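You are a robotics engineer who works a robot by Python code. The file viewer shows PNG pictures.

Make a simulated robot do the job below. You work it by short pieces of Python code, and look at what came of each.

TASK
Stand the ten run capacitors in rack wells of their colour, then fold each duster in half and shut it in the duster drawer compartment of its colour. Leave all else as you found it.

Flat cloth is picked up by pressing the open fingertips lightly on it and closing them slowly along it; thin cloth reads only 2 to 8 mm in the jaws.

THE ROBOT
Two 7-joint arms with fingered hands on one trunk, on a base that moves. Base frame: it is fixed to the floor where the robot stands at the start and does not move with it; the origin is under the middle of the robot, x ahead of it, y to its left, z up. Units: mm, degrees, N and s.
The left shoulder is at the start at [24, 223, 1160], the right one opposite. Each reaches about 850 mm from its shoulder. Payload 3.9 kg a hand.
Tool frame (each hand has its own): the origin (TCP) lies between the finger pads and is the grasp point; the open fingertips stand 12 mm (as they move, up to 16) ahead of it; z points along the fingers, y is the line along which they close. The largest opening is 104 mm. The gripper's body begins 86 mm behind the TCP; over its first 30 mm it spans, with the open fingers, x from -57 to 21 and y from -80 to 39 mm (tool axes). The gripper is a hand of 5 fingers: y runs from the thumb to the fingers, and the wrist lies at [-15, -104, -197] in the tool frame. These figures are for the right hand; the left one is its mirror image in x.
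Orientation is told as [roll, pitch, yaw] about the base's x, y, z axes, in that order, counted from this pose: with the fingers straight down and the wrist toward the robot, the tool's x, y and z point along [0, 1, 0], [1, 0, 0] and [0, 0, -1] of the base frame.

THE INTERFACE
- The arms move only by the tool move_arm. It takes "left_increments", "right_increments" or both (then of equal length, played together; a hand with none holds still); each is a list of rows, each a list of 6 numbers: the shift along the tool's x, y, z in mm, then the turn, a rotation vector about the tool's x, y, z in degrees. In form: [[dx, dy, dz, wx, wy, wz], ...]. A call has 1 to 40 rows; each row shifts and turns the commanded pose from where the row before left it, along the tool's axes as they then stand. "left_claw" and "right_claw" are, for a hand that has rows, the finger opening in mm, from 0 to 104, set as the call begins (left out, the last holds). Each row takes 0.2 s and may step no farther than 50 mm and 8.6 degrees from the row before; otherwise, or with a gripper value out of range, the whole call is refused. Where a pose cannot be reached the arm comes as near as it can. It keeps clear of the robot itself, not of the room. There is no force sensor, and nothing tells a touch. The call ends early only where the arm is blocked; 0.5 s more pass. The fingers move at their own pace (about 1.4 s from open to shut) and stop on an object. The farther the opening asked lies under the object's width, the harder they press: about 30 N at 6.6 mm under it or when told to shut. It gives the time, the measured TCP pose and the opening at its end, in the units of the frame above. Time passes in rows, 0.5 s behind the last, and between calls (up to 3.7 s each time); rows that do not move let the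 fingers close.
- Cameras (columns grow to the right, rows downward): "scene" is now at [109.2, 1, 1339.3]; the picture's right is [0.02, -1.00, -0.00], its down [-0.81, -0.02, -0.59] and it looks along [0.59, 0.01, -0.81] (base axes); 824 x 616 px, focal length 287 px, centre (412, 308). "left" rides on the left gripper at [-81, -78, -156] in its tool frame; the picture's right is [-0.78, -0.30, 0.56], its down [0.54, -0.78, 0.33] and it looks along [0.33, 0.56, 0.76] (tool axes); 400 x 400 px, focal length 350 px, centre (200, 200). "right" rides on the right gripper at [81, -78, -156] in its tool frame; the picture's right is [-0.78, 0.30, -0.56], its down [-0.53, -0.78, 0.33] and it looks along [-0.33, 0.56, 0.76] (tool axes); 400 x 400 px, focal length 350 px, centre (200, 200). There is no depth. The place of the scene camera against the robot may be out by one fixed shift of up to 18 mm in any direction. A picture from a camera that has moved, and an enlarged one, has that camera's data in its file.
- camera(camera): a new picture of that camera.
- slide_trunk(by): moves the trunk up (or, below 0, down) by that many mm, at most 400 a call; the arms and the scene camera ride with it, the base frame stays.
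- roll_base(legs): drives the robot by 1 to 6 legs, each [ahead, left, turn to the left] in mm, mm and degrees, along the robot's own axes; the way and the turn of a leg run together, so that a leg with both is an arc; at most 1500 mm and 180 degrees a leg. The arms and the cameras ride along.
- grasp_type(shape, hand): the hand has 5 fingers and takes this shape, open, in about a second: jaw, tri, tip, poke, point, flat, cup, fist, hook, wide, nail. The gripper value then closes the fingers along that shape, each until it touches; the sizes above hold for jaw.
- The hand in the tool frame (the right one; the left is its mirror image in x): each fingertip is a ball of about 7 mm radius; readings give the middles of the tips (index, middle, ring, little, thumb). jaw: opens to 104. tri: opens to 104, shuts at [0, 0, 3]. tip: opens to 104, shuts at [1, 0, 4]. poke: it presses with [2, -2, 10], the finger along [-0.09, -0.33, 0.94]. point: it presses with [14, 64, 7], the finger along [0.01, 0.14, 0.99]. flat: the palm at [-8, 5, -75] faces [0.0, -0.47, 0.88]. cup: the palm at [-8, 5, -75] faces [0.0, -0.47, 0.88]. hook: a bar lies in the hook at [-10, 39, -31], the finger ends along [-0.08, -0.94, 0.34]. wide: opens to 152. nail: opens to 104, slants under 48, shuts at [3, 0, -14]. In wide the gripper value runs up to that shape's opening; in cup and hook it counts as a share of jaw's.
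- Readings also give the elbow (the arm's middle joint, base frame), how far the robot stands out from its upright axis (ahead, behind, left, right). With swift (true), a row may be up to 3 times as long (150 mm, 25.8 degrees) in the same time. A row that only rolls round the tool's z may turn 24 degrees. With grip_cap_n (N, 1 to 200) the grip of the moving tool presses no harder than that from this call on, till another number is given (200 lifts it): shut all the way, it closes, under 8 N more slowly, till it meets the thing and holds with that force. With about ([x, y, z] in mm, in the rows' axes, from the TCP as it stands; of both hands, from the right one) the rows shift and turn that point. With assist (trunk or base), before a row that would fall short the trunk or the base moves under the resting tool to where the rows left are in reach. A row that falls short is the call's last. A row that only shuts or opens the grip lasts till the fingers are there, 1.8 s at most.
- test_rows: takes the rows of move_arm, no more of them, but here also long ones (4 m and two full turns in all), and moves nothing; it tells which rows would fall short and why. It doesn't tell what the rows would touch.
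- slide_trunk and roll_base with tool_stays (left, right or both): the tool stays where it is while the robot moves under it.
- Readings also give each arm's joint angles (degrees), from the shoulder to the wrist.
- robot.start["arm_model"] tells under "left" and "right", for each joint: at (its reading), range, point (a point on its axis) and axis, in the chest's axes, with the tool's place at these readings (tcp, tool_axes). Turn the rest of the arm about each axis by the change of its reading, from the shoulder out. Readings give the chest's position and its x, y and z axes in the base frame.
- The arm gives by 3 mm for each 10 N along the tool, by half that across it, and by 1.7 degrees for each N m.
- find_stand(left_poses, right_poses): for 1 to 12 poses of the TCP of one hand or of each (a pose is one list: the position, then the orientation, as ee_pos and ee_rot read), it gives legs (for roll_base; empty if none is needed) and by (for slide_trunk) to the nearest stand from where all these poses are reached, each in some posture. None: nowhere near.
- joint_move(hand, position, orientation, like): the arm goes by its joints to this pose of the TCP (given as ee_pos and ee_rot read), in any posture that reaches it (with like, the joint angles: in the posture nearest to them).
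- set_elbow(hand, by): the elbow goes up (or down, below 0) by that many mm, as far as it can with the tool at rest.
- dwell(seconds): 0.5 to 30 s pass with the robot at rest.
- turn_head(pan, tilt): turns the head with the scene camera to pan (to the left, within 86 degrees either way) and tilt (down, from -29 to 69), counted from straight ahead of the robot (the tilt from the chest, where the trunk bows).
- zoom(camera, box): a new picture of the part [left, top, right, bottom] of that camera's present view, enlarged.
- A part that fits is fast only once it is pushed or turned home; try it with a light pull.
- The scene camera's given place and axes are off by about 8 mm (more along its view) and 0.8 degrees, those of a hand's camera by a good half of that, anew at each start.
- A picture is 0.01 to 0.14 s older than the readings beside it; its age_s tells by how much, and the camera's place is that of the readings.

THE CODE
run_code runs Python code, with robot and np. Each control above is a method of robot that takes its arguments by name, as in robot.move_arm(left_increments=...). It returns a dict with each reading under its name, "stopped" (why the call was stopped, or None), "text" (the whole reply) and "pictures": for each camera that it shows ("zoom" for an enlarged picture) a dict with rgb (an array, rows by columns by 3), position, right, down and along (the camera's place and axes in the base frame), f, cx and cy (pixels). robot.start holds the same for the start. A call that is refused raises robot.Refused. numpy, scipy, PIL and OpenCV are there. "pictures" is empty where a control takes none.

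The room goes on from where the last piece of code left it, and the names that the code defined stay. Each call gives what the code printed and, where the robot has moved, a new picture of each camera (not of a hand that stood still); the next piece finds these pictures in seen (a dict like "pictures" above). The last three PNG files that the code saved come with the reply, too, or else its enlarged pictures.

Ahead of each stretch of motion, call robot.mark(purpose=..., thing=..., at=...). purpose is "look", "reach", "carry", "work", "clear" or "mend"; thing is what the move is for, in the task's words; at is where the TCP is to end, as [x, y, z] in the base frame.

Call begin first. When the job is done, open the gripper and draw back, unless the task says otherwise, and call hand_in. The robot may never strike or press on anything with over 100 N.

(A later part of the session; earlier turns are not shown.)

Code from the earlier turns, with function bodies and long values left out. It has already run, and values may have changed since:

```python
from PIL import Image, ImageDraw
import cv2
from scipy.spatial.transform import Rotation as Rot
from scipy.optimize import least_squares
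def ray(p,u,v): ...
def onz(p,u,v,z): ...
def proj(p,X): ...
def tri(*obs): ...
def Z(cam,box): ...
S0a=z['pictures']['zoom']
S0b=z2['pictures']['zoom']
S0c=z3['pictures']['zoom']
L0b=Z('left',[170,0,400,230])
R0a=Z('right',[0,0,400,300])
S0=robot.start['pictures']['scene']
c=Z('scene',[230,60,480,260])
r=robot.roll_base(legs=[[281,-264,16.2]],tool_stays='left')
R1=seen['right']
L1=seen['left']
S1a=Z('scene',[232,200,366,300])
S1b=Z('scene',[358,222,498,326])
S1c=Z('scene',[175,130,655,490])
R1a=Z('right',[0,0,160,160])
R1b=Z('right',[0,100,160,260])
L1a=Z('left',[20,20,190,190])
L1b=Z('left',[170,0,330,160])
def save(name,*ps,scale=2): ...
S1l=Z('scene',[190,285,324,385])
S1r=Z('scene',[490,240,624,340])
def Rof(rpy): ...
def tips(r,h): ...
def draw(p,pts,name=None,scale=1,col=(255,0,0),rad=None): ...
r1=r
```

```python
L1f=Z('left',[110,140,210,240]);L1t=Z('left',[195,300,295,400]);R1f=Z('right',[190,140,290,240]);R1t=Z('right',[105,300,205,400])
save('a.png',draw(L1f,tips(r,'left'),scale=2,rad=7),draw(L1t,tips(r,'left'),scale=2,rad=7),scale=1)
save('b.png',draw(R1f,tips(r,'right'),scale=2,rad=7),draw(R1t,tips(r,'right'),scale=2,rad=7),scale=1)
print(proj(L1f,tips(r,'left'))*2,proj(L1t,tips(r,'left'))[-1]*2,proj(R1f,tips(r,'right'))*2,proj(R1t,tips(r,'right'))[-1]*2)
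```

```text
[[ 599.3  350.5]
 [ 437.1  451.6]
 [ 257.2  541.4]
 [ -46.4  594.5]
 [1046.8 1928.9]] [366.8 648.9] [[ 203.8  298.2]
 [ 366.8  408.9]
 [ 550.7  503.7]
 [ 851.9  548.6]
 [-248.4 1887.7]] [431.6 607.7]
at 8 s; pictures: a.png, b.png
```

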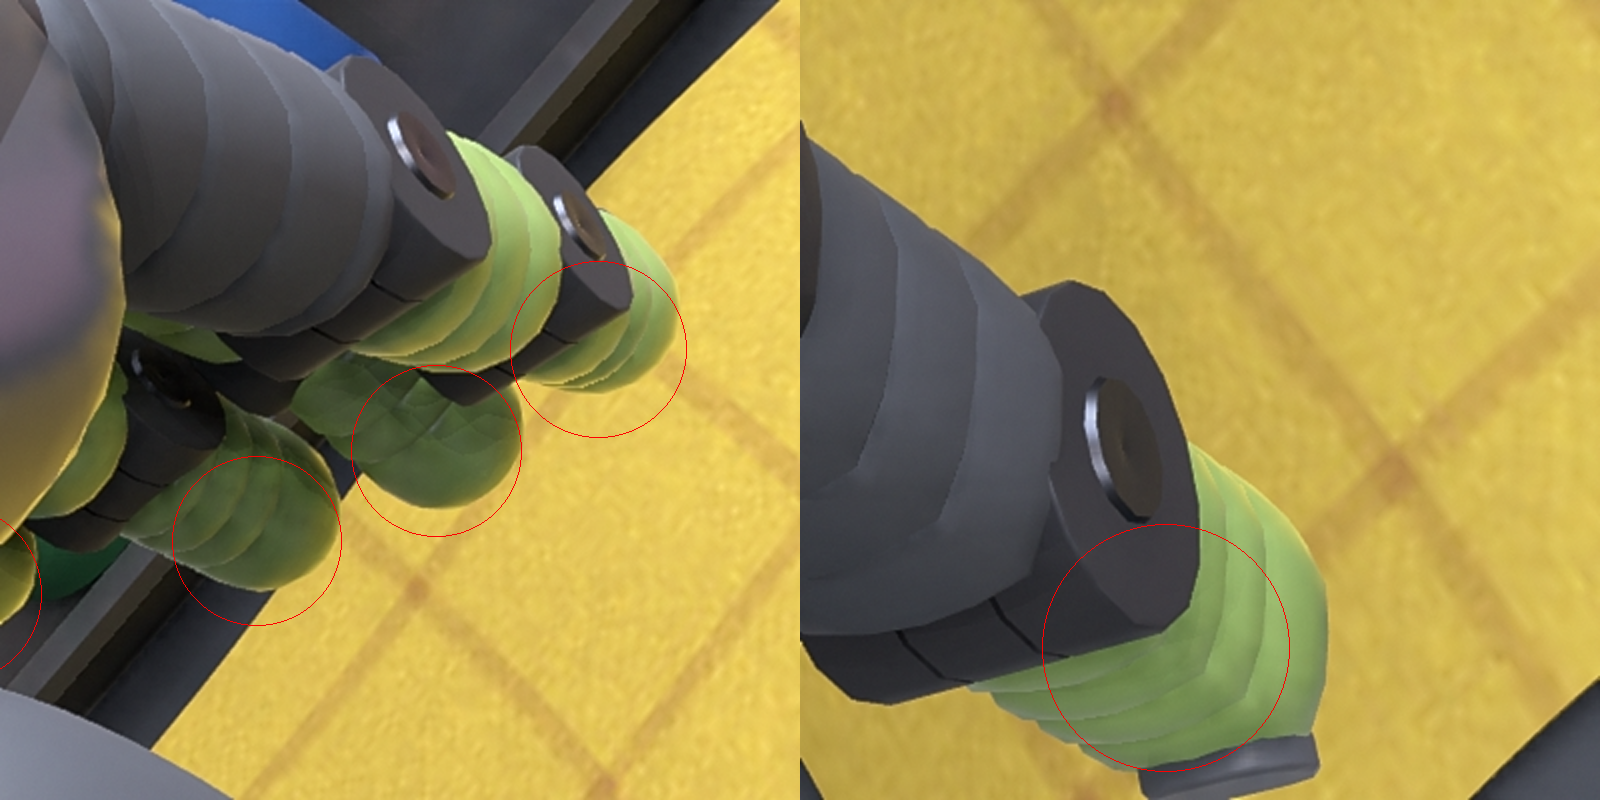

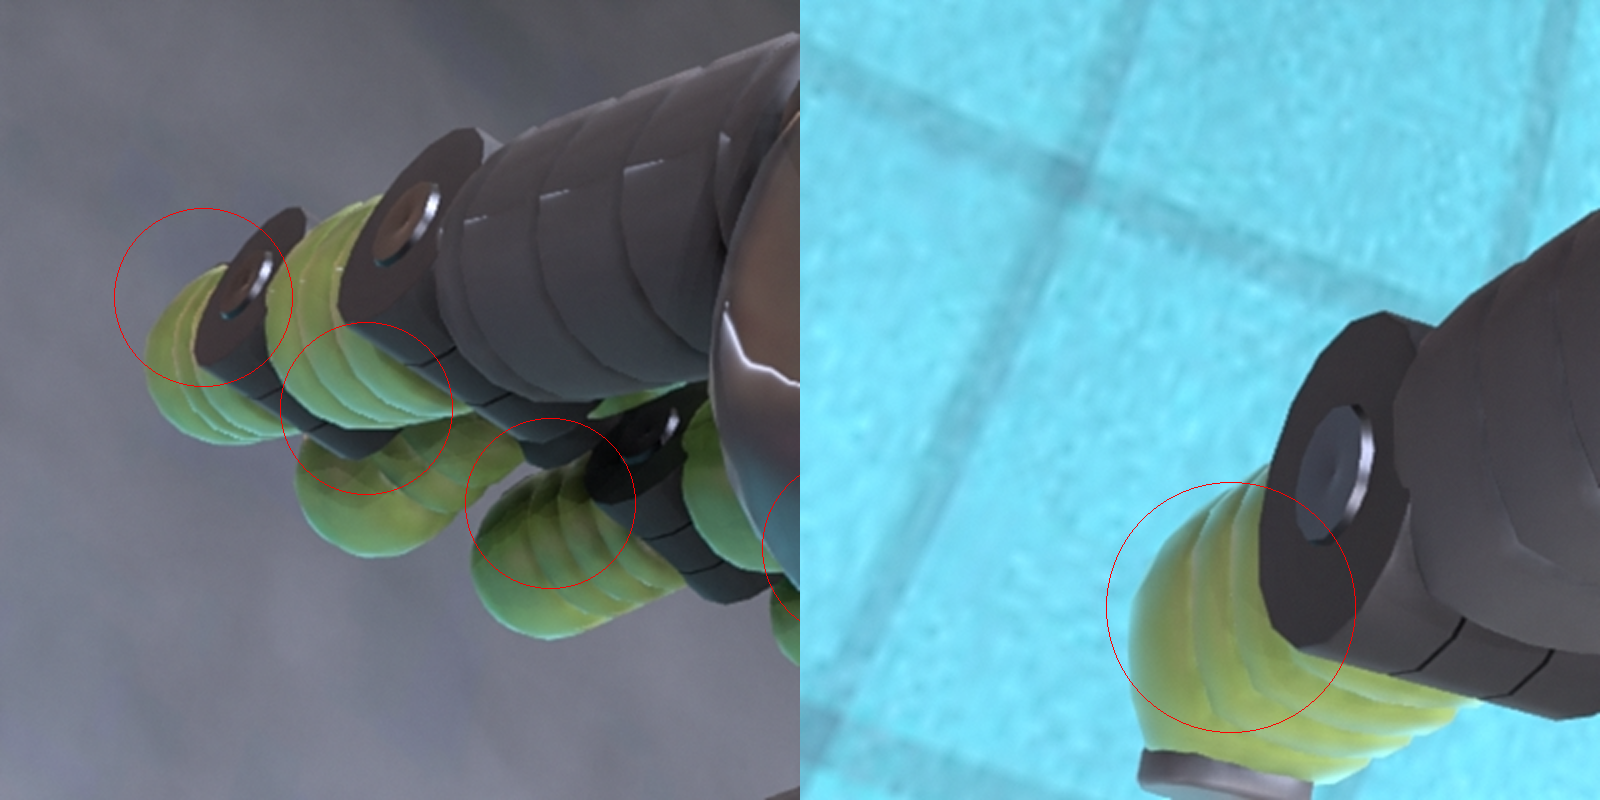

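```python
CAL={c:np.zeros(6) for c in ('scene','left','right')}
def corr(p,c,cal=None):
    k=(cal or CAL)[c]
    R=np.array([p['right'],p['down'],p['along']],float).T
    U,_,Vt=np.linalg.svd(R);R=U@Vt
    q=dict(p);q['position']=np.array(p['position'])+R@k[:3]
    R2=R@Rot.from_rotvec(np.radians(k[3:])).as_matrix()
    q['right'],q['down'],q['along']=R2.T
    return q
OBS=[] # (pic, cam, name or fixed xyz, u, v, sigma px)
def ob(p,c,s,sig,**pts):
    for n,(u,v) in pts.items(): OBS.append((p,c,n,u/s,v/s,sig))
def obfix(p,c,s,sig,X,u,v): OBS.append((p,c,np.array(X),u/s,v/s,sig))
ob(S0a,'scene',1,1.5,yFR=(441,394),pFL=(531,373),rNLb=(472,371),rNL=(470,335),rFL=(432,234),rFR=(807,177),cR1=(263,142.5),cO1=(254,217),wWn=(505,299),wWf=(485,251))
ob(S0b,'scene',1,2,yFR=(45,505),pFL=(183,471),pFR=(668,406),cFL=(761,381),rNLb=(91,471),rNL=(89,415),rFL=(30,258),rFR=(609,168),rNR=(710,309),rNRb=(696,365),wWn=(143.5,358.5),wWf=(113.5,285),wRn=(618,280),wRf=(571.5,212.5))
ob(S0c,'scene',1,1.2,yNL=(68,417),yNR=(296,365),pNL=(339,352),pNR=(544,317),cFR=(658,148),tFR=(578,35),tNL=(17,443))
ob(S1b,'scene',1,2,pFL=(132,448),pFR=(711,484),rNLb=(40,423),rNL=(30,374),rFL=(62,161),rFR=(746,172),rNR=(785,386),rNRb=(770,435),wWn=(121,315),wWf=(132.5,213.5),wRn=(692,325),wRf=(676.5,222.5))
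ob(S1a,'scene',1,2,yFR=(745,610),cR1=(596,95),cO1=(524,234),cW1=(574,337),cR2=(446,109),cW2=(348,71),cB2=(303,154))
ob(S1c,'scene',1,1.2,yNL=(68,458),yNR=(279,458),pNL=(323,455),pNR=(533,469),tFR=(691,156),tNL=(18,469),yFR=(306,289))
ob(S1r,'scene',1,2,cFL=(61,382),cFR=(668,393))
ob(L0b,'left',1,1,yFR=(135,168),pFL=(203,79),rNLb=(146,124),rNL=(124,93),wWn=(129,32))
ob(L1b,'left',2,1,yFR=(394,467),pFL=(590,217),rNLb=(426,347),rNL=(364,254),rFL=(78,99),wWn=(382,81))
ob(L1a,'left',2,1.2,cR1=(313,117),cO1=(394,287),cW1=(562,291),cR2=(193,302),cW2=(87,426),cB2=(120,512))
ob(R0a,'right',1,0.8,pNR=(181,164),cFL=(239,26),cFR=(348,100))
ob(R1a,'right',2,1,rFR=(743,231),rNR=(418,697),rNRb=(356,792),wRn=(302,404),wRf=(489,191))
ob(R1b,'right',2,1,pFR=(89,314),cFL=(434,476),rNR=(418,197),rNRb=(356,292))
tl=tips(r1,'left');tr=tips(r1,'right')
obfix(S1l,'scene',1,5,tl[4],277,524);obfix(S1l,'scene',1,5,tl[0],548,182)
obfix(S1r,'scene',1,5,tr[4],388,483);obfix(S1r,'scene',1,4,tr[0],287,212);obfix(S1r,'scene',1,4,tr[1],332,214);obfix(S1r,'scene',1,4,tr[2],383,206)
for i,uv in enumerate([(593,308),(440,426),(257,509)]): obfix(L1f,'left',2,5,tl[i],*uv)
obfix(L1t,'left',2,10,tl[4],390,640)
for i,uv in enumerate([(230,360),(378,476),(555,556)]): obfix(R1f,'right',2,5,tr[i],*uv)
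obfix(R1t,'right',2,10,tr[4],470,650)
PL={'t':['yFR','pFL','pFR','cFL','yNL','yNR','pNL','pNR','cFR'],'b':['rNLb','rNRb','tFR','tNL'],'r':['rNL','rFL','rFR','rNR','wWn','wWf','wRn','wRf']}
PT={}
def BA(verbose=True):
    global CAL
    names=sorted({o[2] for o in OBS if isinstance(o[2],str)})
    x0=[CAL[c] for c in CAL]+[np.array([750,790.])]+[np.zeros(3)]
    for n in names:
        if n in PT: x0.append(PT[n])
        else:
            oo=[(corr(o[0],o[1]),o[3],o[4]) for o in OBS if isinstance(o[2],str) and o[2]==n]
            x0.append(tri(*oo)[0] if len(oo)>1 else onz(*oo[0],750))
    x0=np.concatenate(x0)
    def un(x):
        return {c:x[6*i:6*i+6] for i,c in enumerate(CAL)},x[18],x[19],x[20:23],{n:x[23+3*i:26+3*i] for i,n in enumerate(names)}
    start=[id(q) for q in (S0a,S0b,S0c,L0b,R0a)]
    def f(x):
        cal,zt,zr,od,P=un(x);res=[];cache={}
        for p,c,n,u,v,s in OBS:
            if id(p) not in cache: cache[id(p)]=corr(p,c,cal)
            X=P[n] if isinstance(n,str) else n
            if id(p) in start: X=X+np.array([od[0]-np.radians(od[2])*X[1],od[1]+np.radians(od[2])*X[0],0])
            res+=list((proj(cache[id(p)],X)-(u,v))/s)
        res+=list(cal['scene']/[10,10,12,.6,.6,.6])+list(cal['left']/[3,3,4,.4,.4,.4])+list(cal['right']/[3,3,4,.4,.4,.4])+list(od/[1.5,1.5,.1])
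        res+=[(P[n][2]-zt-2)/1.0 for n in PL['t']]+[(P[n][2]-zt)/.4 for n in PL['b']]+[(P[n][2]-zr)/.3 for n in PL['r']]
        return np.array(res)
    s=least_squares(f,x0,loss='soft_l1')
    cal,zt,zr,od,P=un(s.x);CAL=cal;PT.update(P)
    if verbose:
        sd=np.sqrt(np.diag(np.linalg.inv(s.jac.T@s.jac)))
        print({c:np.round(v,2).tolist() for c,v in cal.items()},'zt',zt,'zr',zr,'odo',od,'sd',sd[:23]);rs=f(s.x)
        print('rms',np.sqrt(np.mean(rs**2)))
        for i,o in enumerate(OBS):
            if np.abs(rs[2*i:2*i+2]).max()>2: print('out',i,o[1],o[2],rs[2*i:2*i+2])
    return zt,zr
zt,zr=BA()
for n,v in PT.items(): print(n,v)
```

```text
{'scene': [7.2, -13.27, 5.37, -0.59, 0.01, -0.6], 'left': [-0.87, 2.91, 1.6, 0.14, 0.17, -0.03], 'right': [-1.42, -3.84, -3.96, 0.21, 0.0, 0.01]} zt 755.6505127752005 zr 789.5767879957582 odo [ 0.9 -1.1 -0. ] sd [2.1 1.3 1.1 0.1 0.2 0.1 1.  1.2 1.3 0.2 0.2 0.2 1.  1.1 1.5 0.2 0.2 0.2 1.6 1.6 0.5 1.  0.1]
rms 0.4583108179274093
cB2 [943.6 358.9 823.1]
cFL [ 917.4 -271.9  757.8]
cFR [ 991.  -511.9  757.5]
cO1 [923.4 233.7 826.6]
cR1 [1007.   239.6  838.2]
cR2 [977.  299.9 837.9]
cW1 [879.  187.5 819.2]
cW2 [1008.6  378.   818.7]
pFL [835.6  22.9 757.8]
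pFR [ 895.6 -221.4  757.5]
pNL [586.7 -36.3 757.5]
pNR [ 649.6 -279.9  757.8]
rFL [962.4 106.2 789.6]
rFR [1056.9 -203.3  789.5]
rNL [836.5  67.5 789.6]
rNLb [837.7  67.9 755.7]
rNR [ 931.4 -240.9  789.5]
rNRb [ 931.6 -240.9  755.7]
tFR [1326.8 -467.   755.6]
tNL [458.9 298.1 755.6]
wRf [1012.8 -177.5  789.6]
wRn [ 952.4 -195.4  789.7]
wWf [940.7  61.9 789.6]
wWn [880.6  43.3 789.6]
yFR [809.9  88.5 757.5]
yNL [489.2 251.3 757.6]
yNR [566.9  12.2 757.5]
at 8 s; pictures: none, as the robot has not moved
```

```python
TH=16.3
RT=Rot.from_euler('z',TH,degrees=True).as_matrix()
def T(X): return np.asarray(X,float)@RT      # base -> table frame (n,l,z)
def B(X): return np.asarray(X,float)@RT.T
sa=corr(S1a,'scene');sb=corr(S1b,'scene');sc=corr(S1c,'scene')
H=dict(W=819.0,B=823.0,O=827.0,G=832.5,R=838.0)
px=dict(W1=(574,337,546,603),W2=(348,71,322,374),B1=(399,393,365,435),B2=(303,154,271,336),O1=(524,234,484,564),O2=(219,228,178,259),G1=(207,392,156,257),G2=(356,244,307,403),R1=(596,95,547,646),R2=(446,109,395,496))
CAP={}
for n,(u,v,ua,ub) in px.items():
    X=onz(sa,u,v,H[n[0]]);CAP[n]=X
    print(n,T(X),'dia',np.round(np.linalg.norm(onz(sa,ua,v,X[2])-onz(sa,ub,v,X[2])),1))
wp=dict(Wn=(121,315,93,152),Wf=(132.5,213.5,103,163),Bn=(263.5,317,226,301),Bf=(268,216,233,304),On=(406,320,364,449),Of=(404,218,363,446),Gn=(549,322.5,500,597),Gf=(540,220.5,494,586),Rn=(692,325,637,747),Rf=(676.5,222.5,625,729))
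WELL={}
for n,(u,v,ua,ub) in wp.items():
    X=onz(sb,u,v,zr);WELL[n]=X
    print(n,T(X),'dia',np.round(np.linalg.norm(onz(sb,ua,v,X[2])-onz(sb,ub,v,X[2])),1))
DIA=dict(W=25,B=30,O=35,G=40,R=45)
def circ(X,r,n=48):
    a=np.linspace(0,2*np.pi,n+1);return np.array(X)+np.stack([r*np.cos(a),r*np.sin(a),0*a],1)
def lines(p,curves,name=None,scale=1,col=(255,255,0)):
    im=cv2.resize(p['rgb'],None,fx=scale,fy=scale,interpolation=cv2.INTER_CUBIC).copy()
    for c in curves:
        c=np.asarray(c,float)
        if ((c-p['position'])@p['along']).min()<10: continue
        q=(proj(p,c)*scale-.5)
        cv2.polylines(im,[np.round(q*16).astype(np.int32)],False,col,1,cv2.LINE_AA,4)
    if name: Image.fromarray(im).save(name)
    return im
def capc(names=None,zb=759):
    return [circ([*CAP[n][:2],z_],DIA[n[0]]/2) for n in (names or CAP) for z_ in (CAP[n][2],zb)]
lines(sa,capc(),'a.png',1.5);lines(corr(L1a,'left'),capc(),'b.png',2)
print('sill',tri((corr(c,'scene') if isinstance(c,dict) else corr(S0,'scene'),*( (457,262) if isinstance(c,dict) else (370,145))),(sc,298,109)))
print('sill top',T(tri((corr(S0,'scene'),368.5,136),(sc,296,93))[0]),T(tri((corr(S0,'scene'),358,107),(sc,315,22))[0]))
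for n in ('tNL','tFR','rNL','rNR','rFL'):print(n,T(PT[n]))
```

```text
W1 [897.  -66.2 819. ] dia 23.9
W2 [1073.6   79.3  819. ] dia 24.9
B1 [858.3  -3.6 823. ] dia 28.4
B2 [1006.5   79.7  823. ] dia 29.6
O1 [951.3 -35.  827. ] dia 34.8
O2 [950.5  98.5 827. ] dia 35.2
G1 [847.1  67.4 832.5] dia 40.2
G2 [936.1  32.5 832.5] dia 41.0
R1 [1034.1  -52.6  838. ] dia 45.2
R2 [1021.5   13.3  838. ] dia 45.7
Wn [ 857.3 -205.4  789.6] dia 25.9
Wf [ 920.  -204.6  789.6] dia 27.6
Bn [ 858.2 -268.   789.6] dia 32.9
Bf [ 920.6 -267.1  789.6] dia 32.7
On [ 858.6 -330.6  789.6] dia 37.3
Of [ 921.4 -329.8  789.6] dia 38.2
Gn [ 859.3 -393.3  789.6] dia 42.6
Gf [ 922.  -392.3  789.6] dia 42.4
Rn [ 859.9 -455.9  789.6] dia 48.3
Rf [ 922.9 -455.1  789.6] dia 47.9
sill (array([961.4, 135.6, 953.7]), [0.4, 0.4])
sill top [ 964.3 -140.   975.5] [1153.3 -139.8  980.1]
tNL [524.1 157.4 755.6]
tFR [1142.4 -820.6  755.6]
rNL [ 821.9 -170.   789.6]
rNR [ 826.4 -492.6  789.5]
rFL [ 953.5 -168.2  789.6]
at 8 s; pictures: a.png, b.png
```

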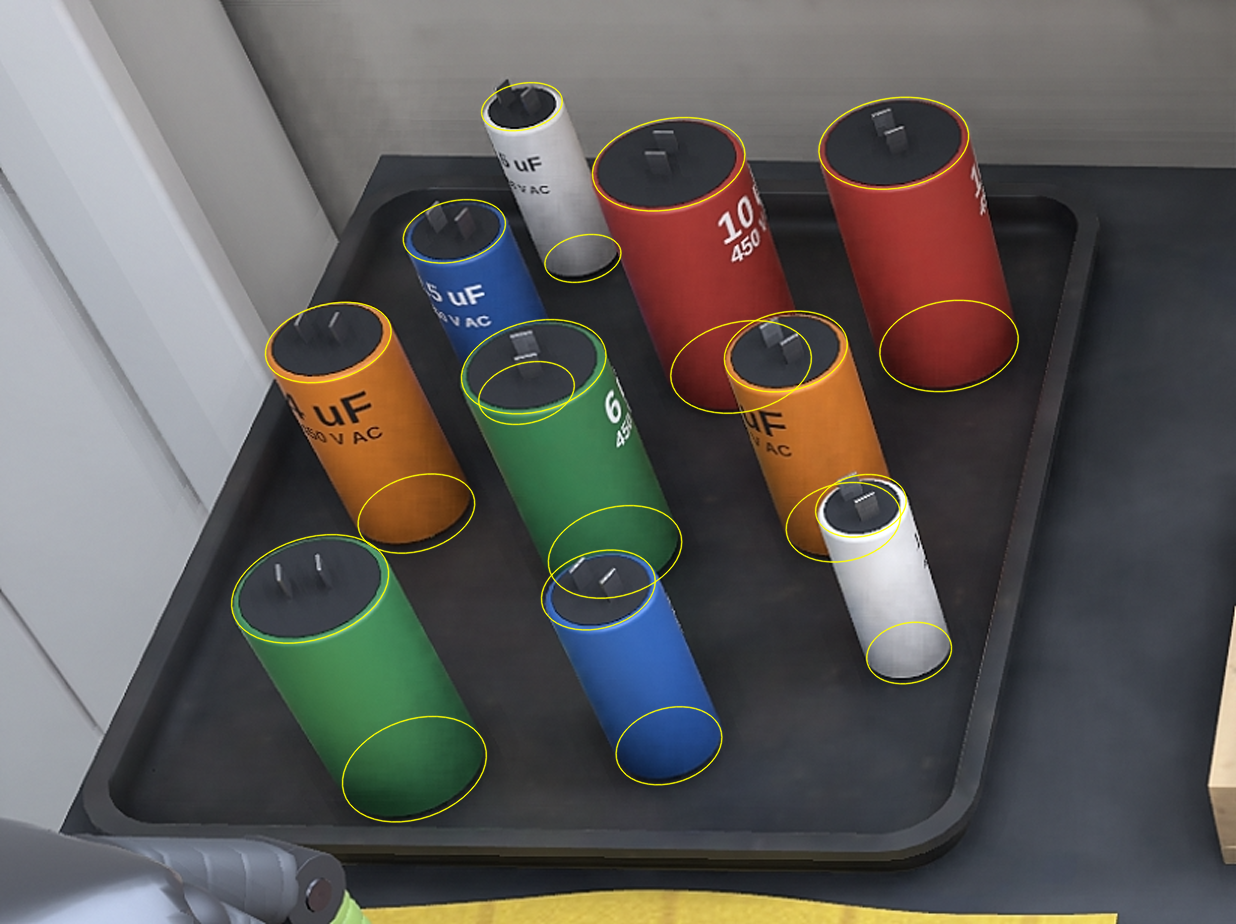

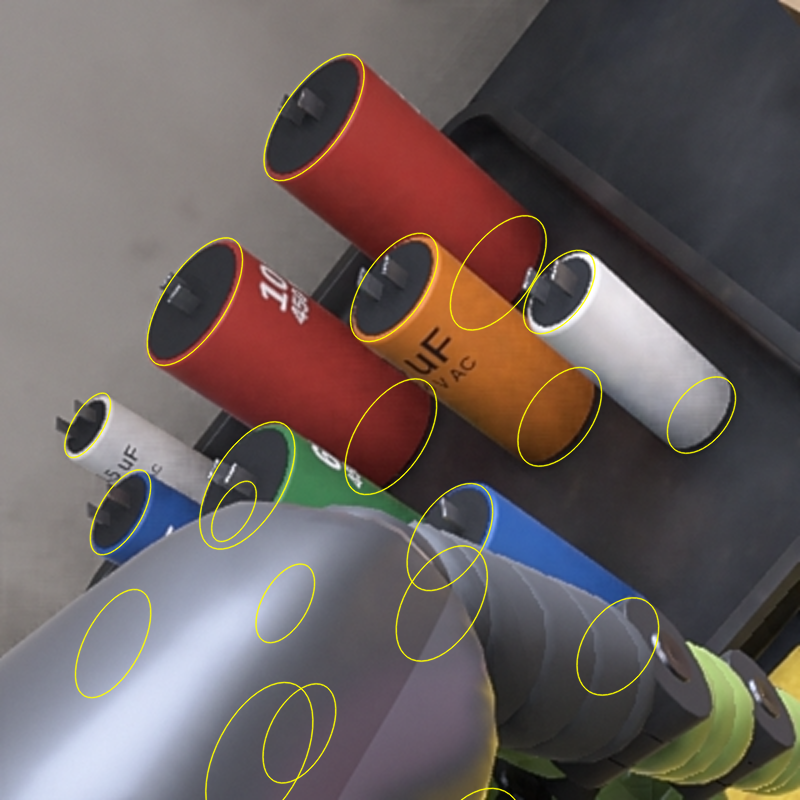

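```python
AM=robot.start['arm_model']
def fk(h,q,r=None,full=False):
    m=AM[h];R=np.eye(3);t=np.zeros(3);pts=[]
    for i in range(7):
        a=np.array(m['axis'][i]);a=a/np.linalg.norm(a);p=np.array(m['point'][i])
        pts.append(R@p+t)
        Ri=Rot.from_rotvec(a*np.radians(q[i]-m['at'][i])).as_matrix()
        t=R@(p-Ri@p)+t;R=R@Ri
    P=R@np.array(m['tcp'])+t;O=R@np.array(m['tool_axes']).T;pts=np.array(pts)
    if r is not None:
        C=np.array(r['chest axes']).T;c=np.array(r['chest position']);P=C@P+c;O=C@O;pts=pts@C.T+c
    return (P,O,pts) if full else (P,O)
def ik(h,P,O,r,q0,w=0.02):
    rg=np.array(AM[h]['range']);q0=np.clip(np.array(q0,float),rg[:,0]+2.1,rg[:,1]-2.1)
    def f(q):
        p,o=fk(h,q,r);return np.r_[p-P,3*np.degrees(Rot.from_matrix(o@O.T).as_rotvec()),w*(q-q0)]
    s=least_squares(f,q0,bounds=(rg[:,0]+2,rg[:,1]-2));e=f(s.x)
    return s.x,np.linalg.norm(e[:6])
for h in ('left','right'): print(fk(h,r[h+'_joint angles'],r)[0],r[h+'_ee_pos'])
def pose(n,l,z_,yaw=0,pitch=0,roll=0): return [*B([n,l,z_]).round(1).tolist(),roll,pitch,yaw+TH]
ps=[pose(1074,79,805,0),pose(1074,79,900,0),pose(1034,-53,820,0),pose(847,67,820,0),pose(923,-455,820,-45),pose(857,-205,805,-45)]
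fs=robot.find_stand(left_poses=ps);print(fs['text'])
print(T([*r['robot x, y, heading'][:2],0]))
def fakechest(n,l,dz=0,yaw=0):
    Rz=Rot.from_euler('z',TH+yaw,degrees=True).as_matrix()
    return {'chest axes':(Rz@np.array(robot.start['chest axes']).T).T,'chest position':B([n,l,0])+Rz@np.array([-12.5,0,1160+dz])}
for n,l,dz in [(370,-250,0),(390,-250,0),(370,-250,-80),(400,-270,0)]:
    print(n,l,dz)
    for p in ps:
        q,e=ik('left',np.array(p[:3]),Rof(p[3:]),fakechest(n,l,dz),AM['left']['at']);print('  ',q,round(e,1))
```

```text
[581.8 143.  901. ] [583.3, 143.9, 901.0]
[ 881.1 -348.7  863.2] [882.2, -348.7, 864.4]
legs: [[225.0, 0.0, 0.0]]
by: -100.0
[ 234.7 -299.6    0. ]
370 -250 0
   [ 59.7  19.3 -22.1  39.4  30.2 -56.   -2.1] 0.0
   [ 64.3  21.7 -21.2  49.3  29.7 -69.4   0.8] 0.0
   [ 50.9  14.8 -28.5  65.3  19.4 -69.4  19.5] 0.0
   [ 15.7  36.7  -7.8 111.1  29.6 -79.5  18.8] 0.0
   [ 56.4 -21.  -44.3  46.5  23.3 -61.3   1.9] 0.0
   [ 35.2  18.6 -38.3  99.5  37.1 -75.5  -1.7] 0.0
390 -250 0
   [ 54.4  22.2 -21.9  50.1  30.  -59.9   1.5] 0.0
   [ 59.9  24.1 -20.5  58.2  30.  -73.    3.4] 0.0
   [ 47.5  16.6 -28.3  72.2  19.1 -72.2  21.2] 0.0
   [ 11.7  36.7  -5.1 115.2  29.3 -80.4  18.8] 0.0
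   [ 52.9 -19.3 -45.9  54.1  21.4 -64.7   4.7] 0.0
   [ 33.3  20.2 -39.2 104.   36.3 -76.2   0.8] 0.0
370 -250 -80
   [ 63.2  21.5 -21.3  48.4  29.7 -67.5   0.6] 0.0
   [ 71.5  21.9 -20.7  50.7  29.6 -78.1   1.1] 0.0
   [ 56.5  15.4 -26.9  70.7  21.2 -80.1  19.2] 0.0
   [ 24.5  36.5  -4.4 116.   33.5 -93.6  18.5] 0.0
   [ 61.8 -21.  -41.9  53.4  24.8 -72.    4. ] 0.0
   [ 41.8  16.9 -34.6 104.9  40.2 -87.6   1.5] 0.0
400 -270 0
   [ 52.6  24.6 -20.5  52.5  31.6 -60.7  -0. ] 0.0
   [ 58.2  26.4 -19.1  60.4  31.6 -73.7   2. ] 0.0
   [ 45.5  19.2 -26.9  75.4  20.7 -72.9  20.2] 0.0
   [  8.5  36.5   0.1 115.7  31.1 -80.2  15.1] 0.0
   [ 50.3 -15.1 -47.2  62.4  22.1 -68.    6. ] 0.0
   [ 31.2  23.4 -37.7 107.2  37.9 -76.2   0.3] 0.0
at 8 s; pictures: scene
```

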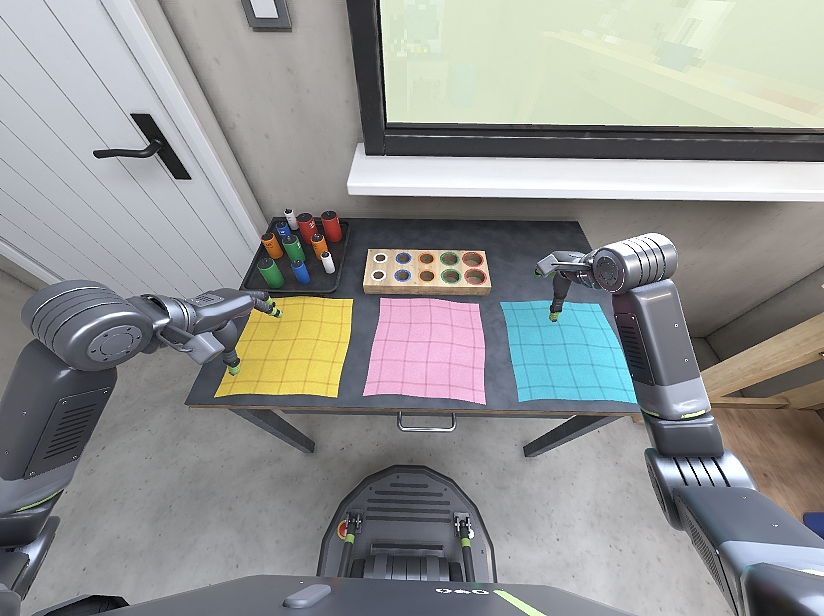

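```python
sl=corr(S1l,'scene');lf=corr(L1f,'left');l1=corr(L1,'left');lt=corr(L1t,'left')
def tool(X,r,h='left'): return (np.asarray(X)-r[h+'_ee_pos'])@Rof(r[h+'_ee_rot'])
for n,a_,b_ in [('pip',(sl,492,155),(lf,423/2,155/2)),('dip',(sl,537,180),(lf,580/2,227/2)),('mcp',(sl,402,105),(l1,232/2,305/2)),('thumbip',(sl,281,480),(lt,322/2,449/2)),('thumbbase',(sl,205,262),(l1,165/2,520/2))]:
    X,e=tri(a_,b_);print(n,tool(X,r1),e)
S1s=Z('scene',[330,125,440,207]); S1h=Z('scene',[20,260,300,400])
Image.fromarray(S1s['rgb']).save('a.png');Image.fromarray(c['rgb'] if isinstance(c,dict) else S0['rgb']).save('b.png')
print(type(c))
```

```text
pip [-17.4  41.9 -37.9] [0.4, 0.4]
dip [-15.5  50.3 -13.9] [0.2, 0.2]
mcp [-10.8  33.5 -67.7] [1.8, 1.8]
thumbip [-11.9 -54.2 -21.6] [0.6, 0.6]
thumbbase [ -22.7  -34.4 -101.8] [0.4, 0.4]
<class 'dict'>
at 8 s; pictures: a.png, b.png
```

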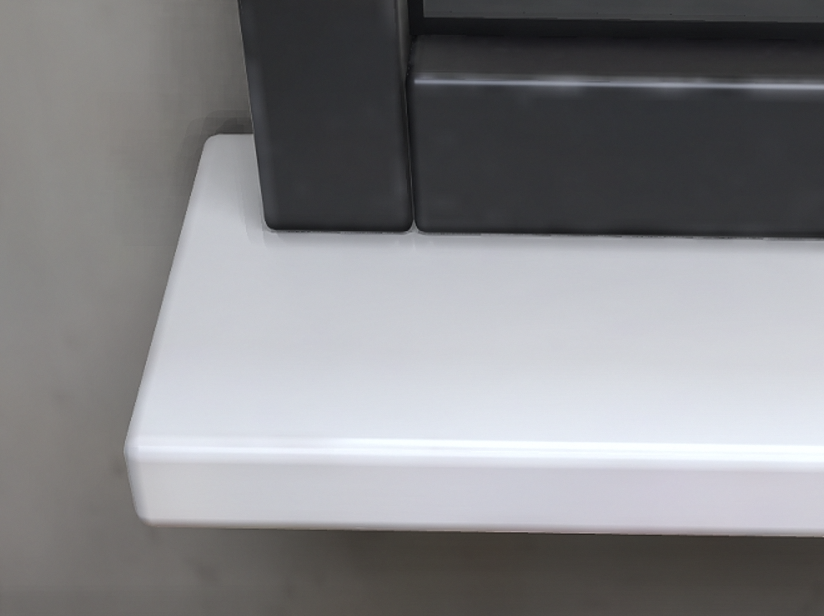

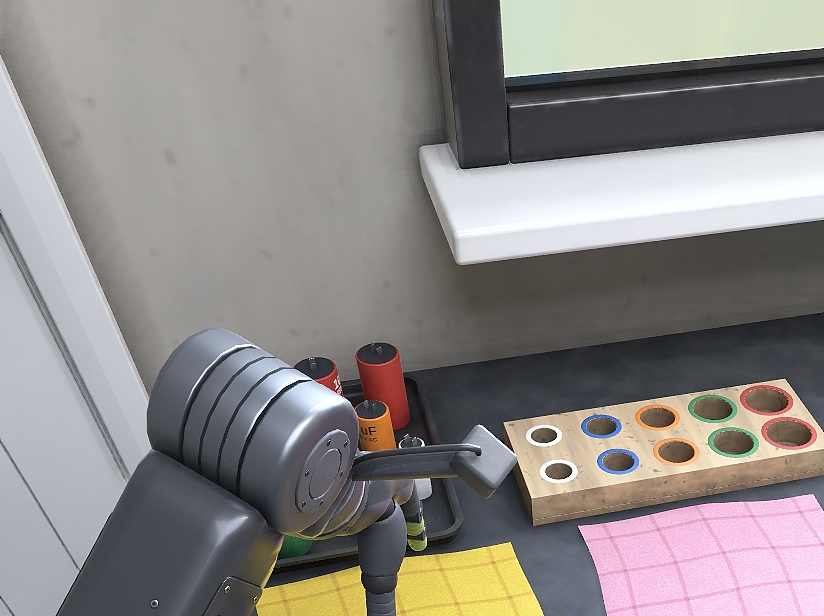

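```python
S0d=c
for a_,b_ in [((459,263),(146,524)),((454,237),(131,452)),((420,147),(210,137))]:
    X,e=tri((corr(S0d,'scene'),*a_),(corr(S1s,'scene'),*b_));print(T(X),e)
robot.mark(purpose='reach',thing='run capacitors',at=(np.array(r['left_ee_pos'])+B([160,0,0])).round().tolist())
r=robot.roll_base(legs=[[160,0,0]],tool_stays='right')
print(r['text'])
```

```text
[ 960.4 -141.7  952. ] [0.4, 0.4]
[ 965.1 -140.1  972.8] [0.0, 0.0]
[1156.4 -138.4  977.5] [0.0, 0.0]
time_s: 12.1
left_ee_pos: [736.2, 188.1, 903.5]
left_ee_rot: [-0.2, 0.0, 0.3]
left_opening: 103.7
left_shape: jaw
left_fingertips: [[-6.3, 57.1, 3.4], [11.0, 59.0, 4.0], [27.6, 59.1, -0.1], [43.2, 56.4, -19.6], [-0.1, -58.6, 1.3]]
left_joint angles: [6.0, 44.5, 3.3, 137.5, 47.1, -91.0, 17.0]
left_elbow: [391.1, 275.9, 930.7]
right_ee_pos: [881.8, -347.3, 864.9]
right_ee_rot: [0.0, 0.0, 16.4]
right_opening: 103.5
right_shape: jaw
right_fingertips: [[6.7, 57.7, 3.1], [-10.9, 59.2, 4.0], [-27.9, 59.2, 0.0], [-43.1, 57.0, -19.2], [0.1, -58.4, 1.5]]
right_joint angles: [-1.7, 35.1, 4.0, 139.8, 28.5, -93.5, 23.8]
right_elbow: [603.6, -562.9, 890.9]
trunk travel left (down, up): [-276.0, 115.0]
robot x, y, heading: [466.0, -177.7, 16.6]
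stands out: [440.0, 381.0, 533.0, 488.0]
chest position: [448.8, -179.7, 1160.3]
chest axes: [[0.9581, 0.2824, -0.0483], [-0.2827, 0.9592, -0.0002], [0.0463, 0.0138, 0.9988]]
head pan, tilt: [1.2, 50.9]
at 12 s; pictures: scene, left
```

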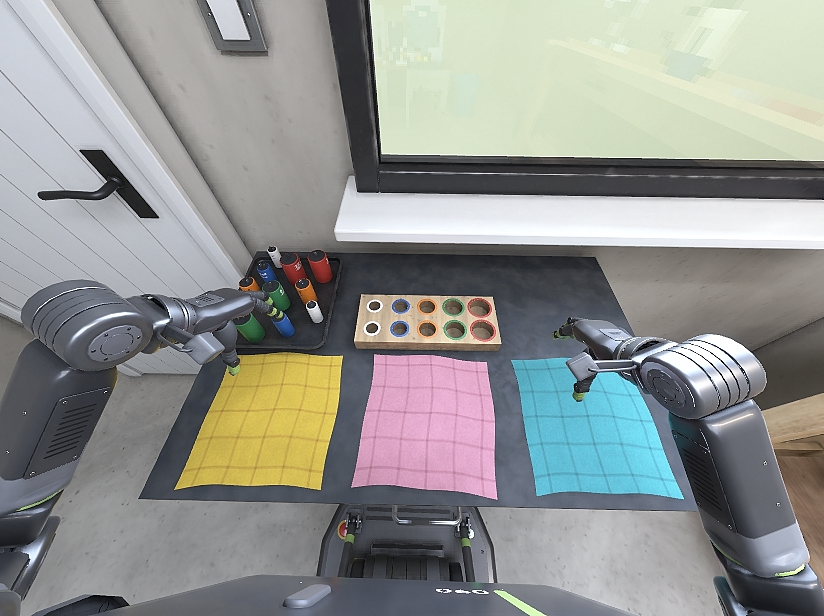

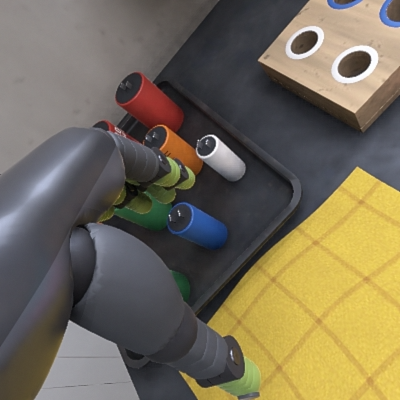

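```python
r2=r
S2a=Z('scene',[225,235,359,335]); S2b=Z('scene',[348,270,508,390]); L2a=Z('left',[90,60,270,240]); L2b=Z('left',[230,0,400,170]); R2a=Z('right',[0,0,160,160])
robot.mark(purpose='reach',thing='run capacitors',at=r['left_ee_pos'])
r=robot.grasp_type(shape='tri',hand='left');print(r['left_fingertips'],r['left_opening'],r['left_ee_pos'])
def wellc(names=None): return [circ(WELL[n],DIA[n[0]]/2+1.5) for n in (names or WELL)]
lines(corr(S2a,'scene'),capc(),'a.png',1);lines(corr(S2b,'scene'),wellc(),'b.png',1.5)
save('c.png',lines(corr(L2a,'left'),capc(),None,2),lines(corr(L2b,'left'),wellc(),None,2),scale=1)
```

```text
[[-9.0, 57.5, 3.2], [9.0, 58.9, 3.7], [25.2, -7.8, -50.6], [37.1, -9.6, -55.0], [0.6, -59.9, 1.9]] 102.1 [736.1, 188.1, 903.4]
at 13 s; pictures: scene, a.png, b.png, c.png
```

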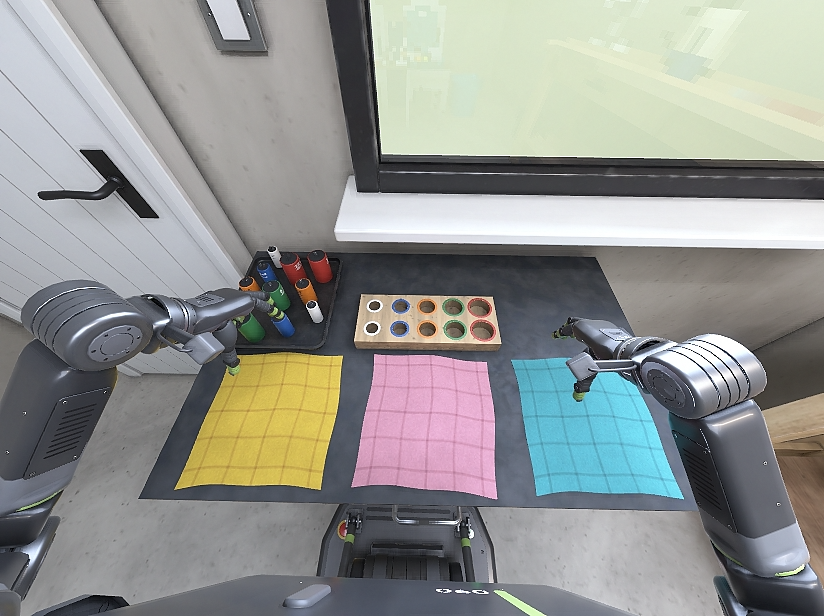

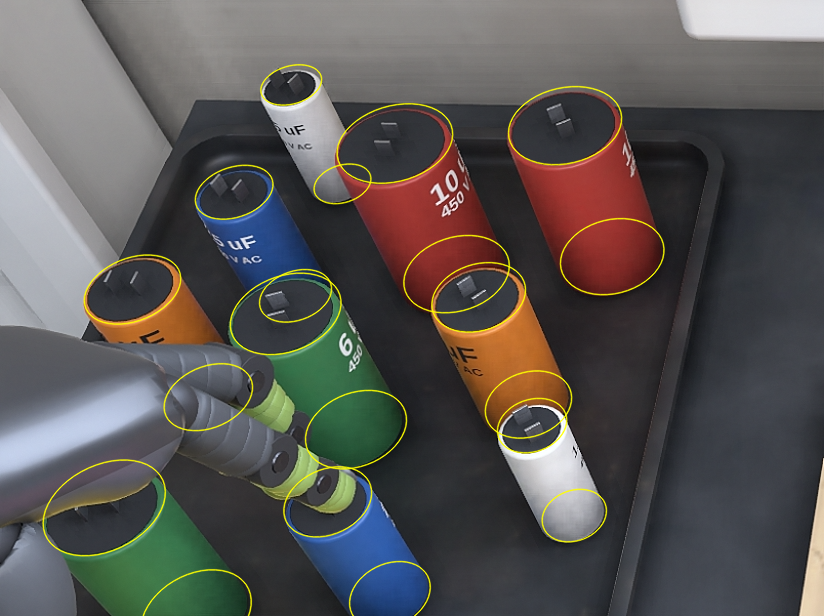

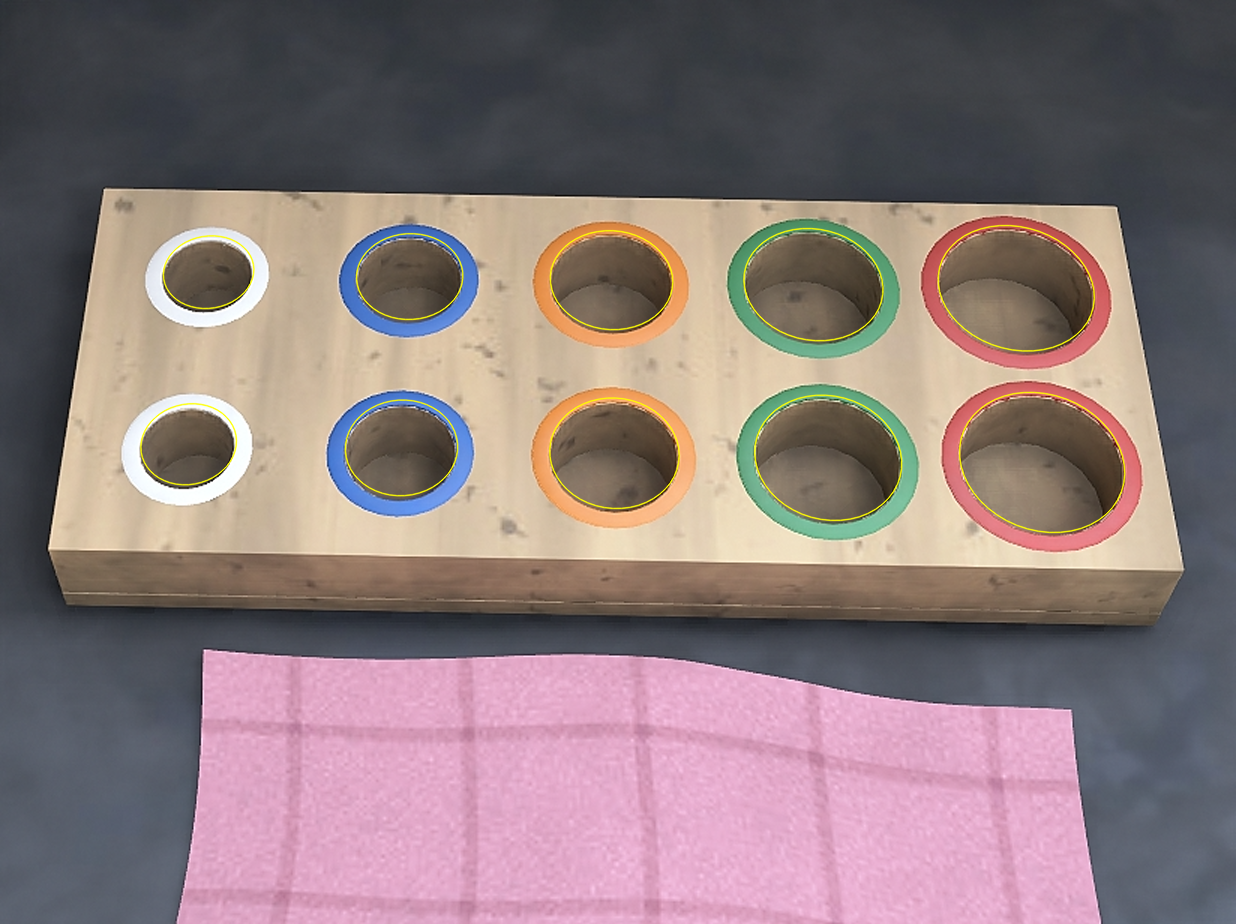

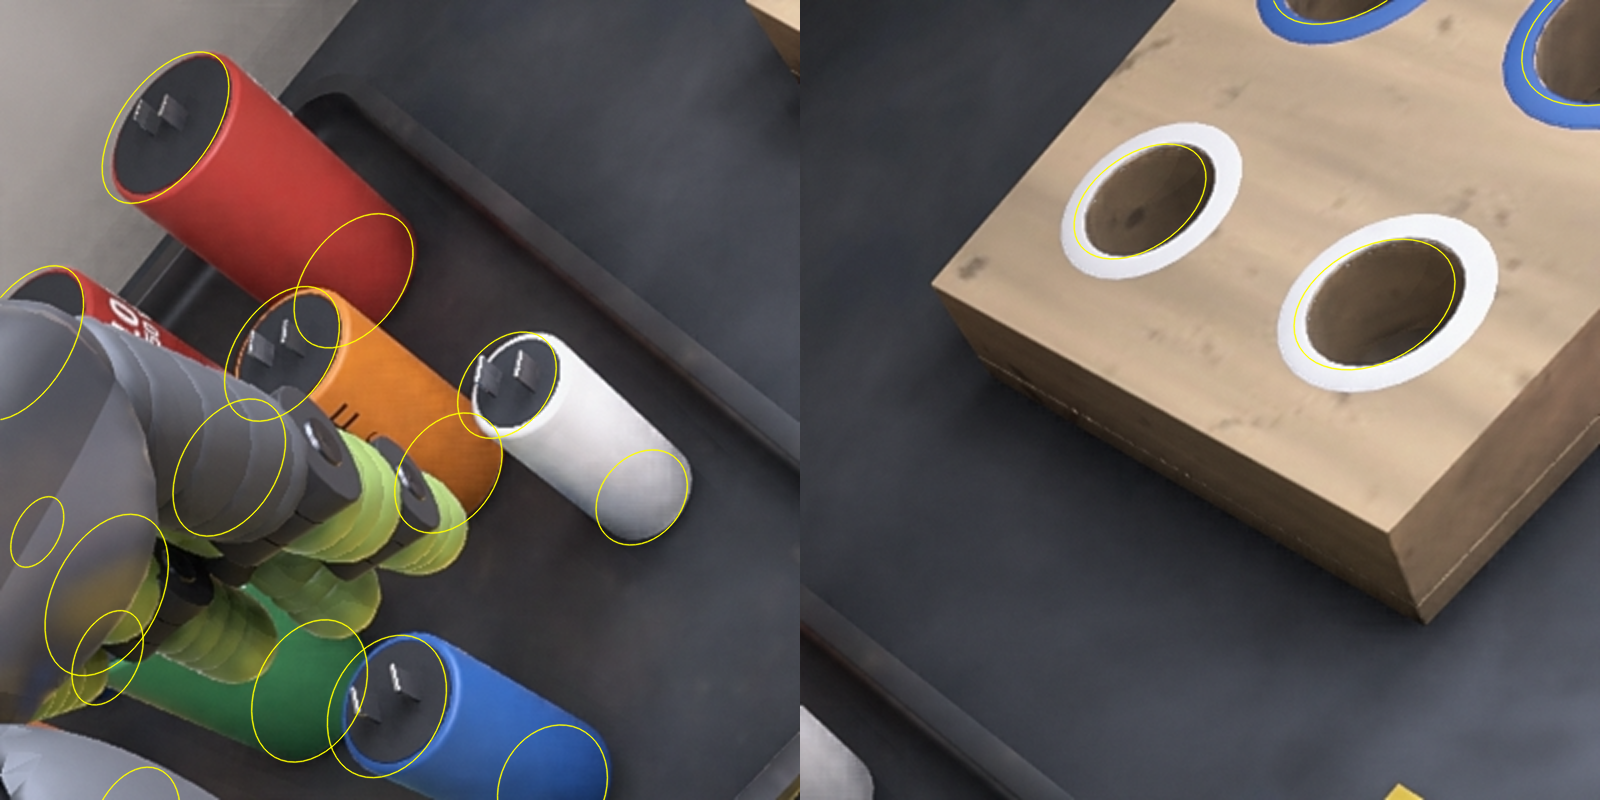

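```python
L3=Z('left',[60,110,220,270]); S3l=Z('scene',[120,265,300,400]); S3r=Z('scene',[540,295,720,430])
l3=corr(L3,'left')
Rl=Rof(r['left_ee_rot']);Pl=np.array(r['left_ee_pos'])
Image.fromarray(draw(l3,tips(r,'left'),scale=2,rad=7)).save('a.png')
def grid(r,h,x):
    R=Rof(r[h+'_ee_rot']);P=np.array(r[h+'_ee_pos']);cs=[]
    for y in range(-40,61,20): cs.append(P+np.array([[x,y,-160],[x,y,0]])@R.T)
    for z_ in range(-160,1,20): cs.append(P+np.array([[x,-40,z_],[x,60,z_]])@R.T)
    return cs
lines(corr(S3l,'scene'),grid(r,'left',0),'b.png',1.5);lines(corr(S3r,'scene'),grid(r,'right',0),'c.png',1.5)
```

```text
at 13 s; pictures: a.png, b.png, c.png
```

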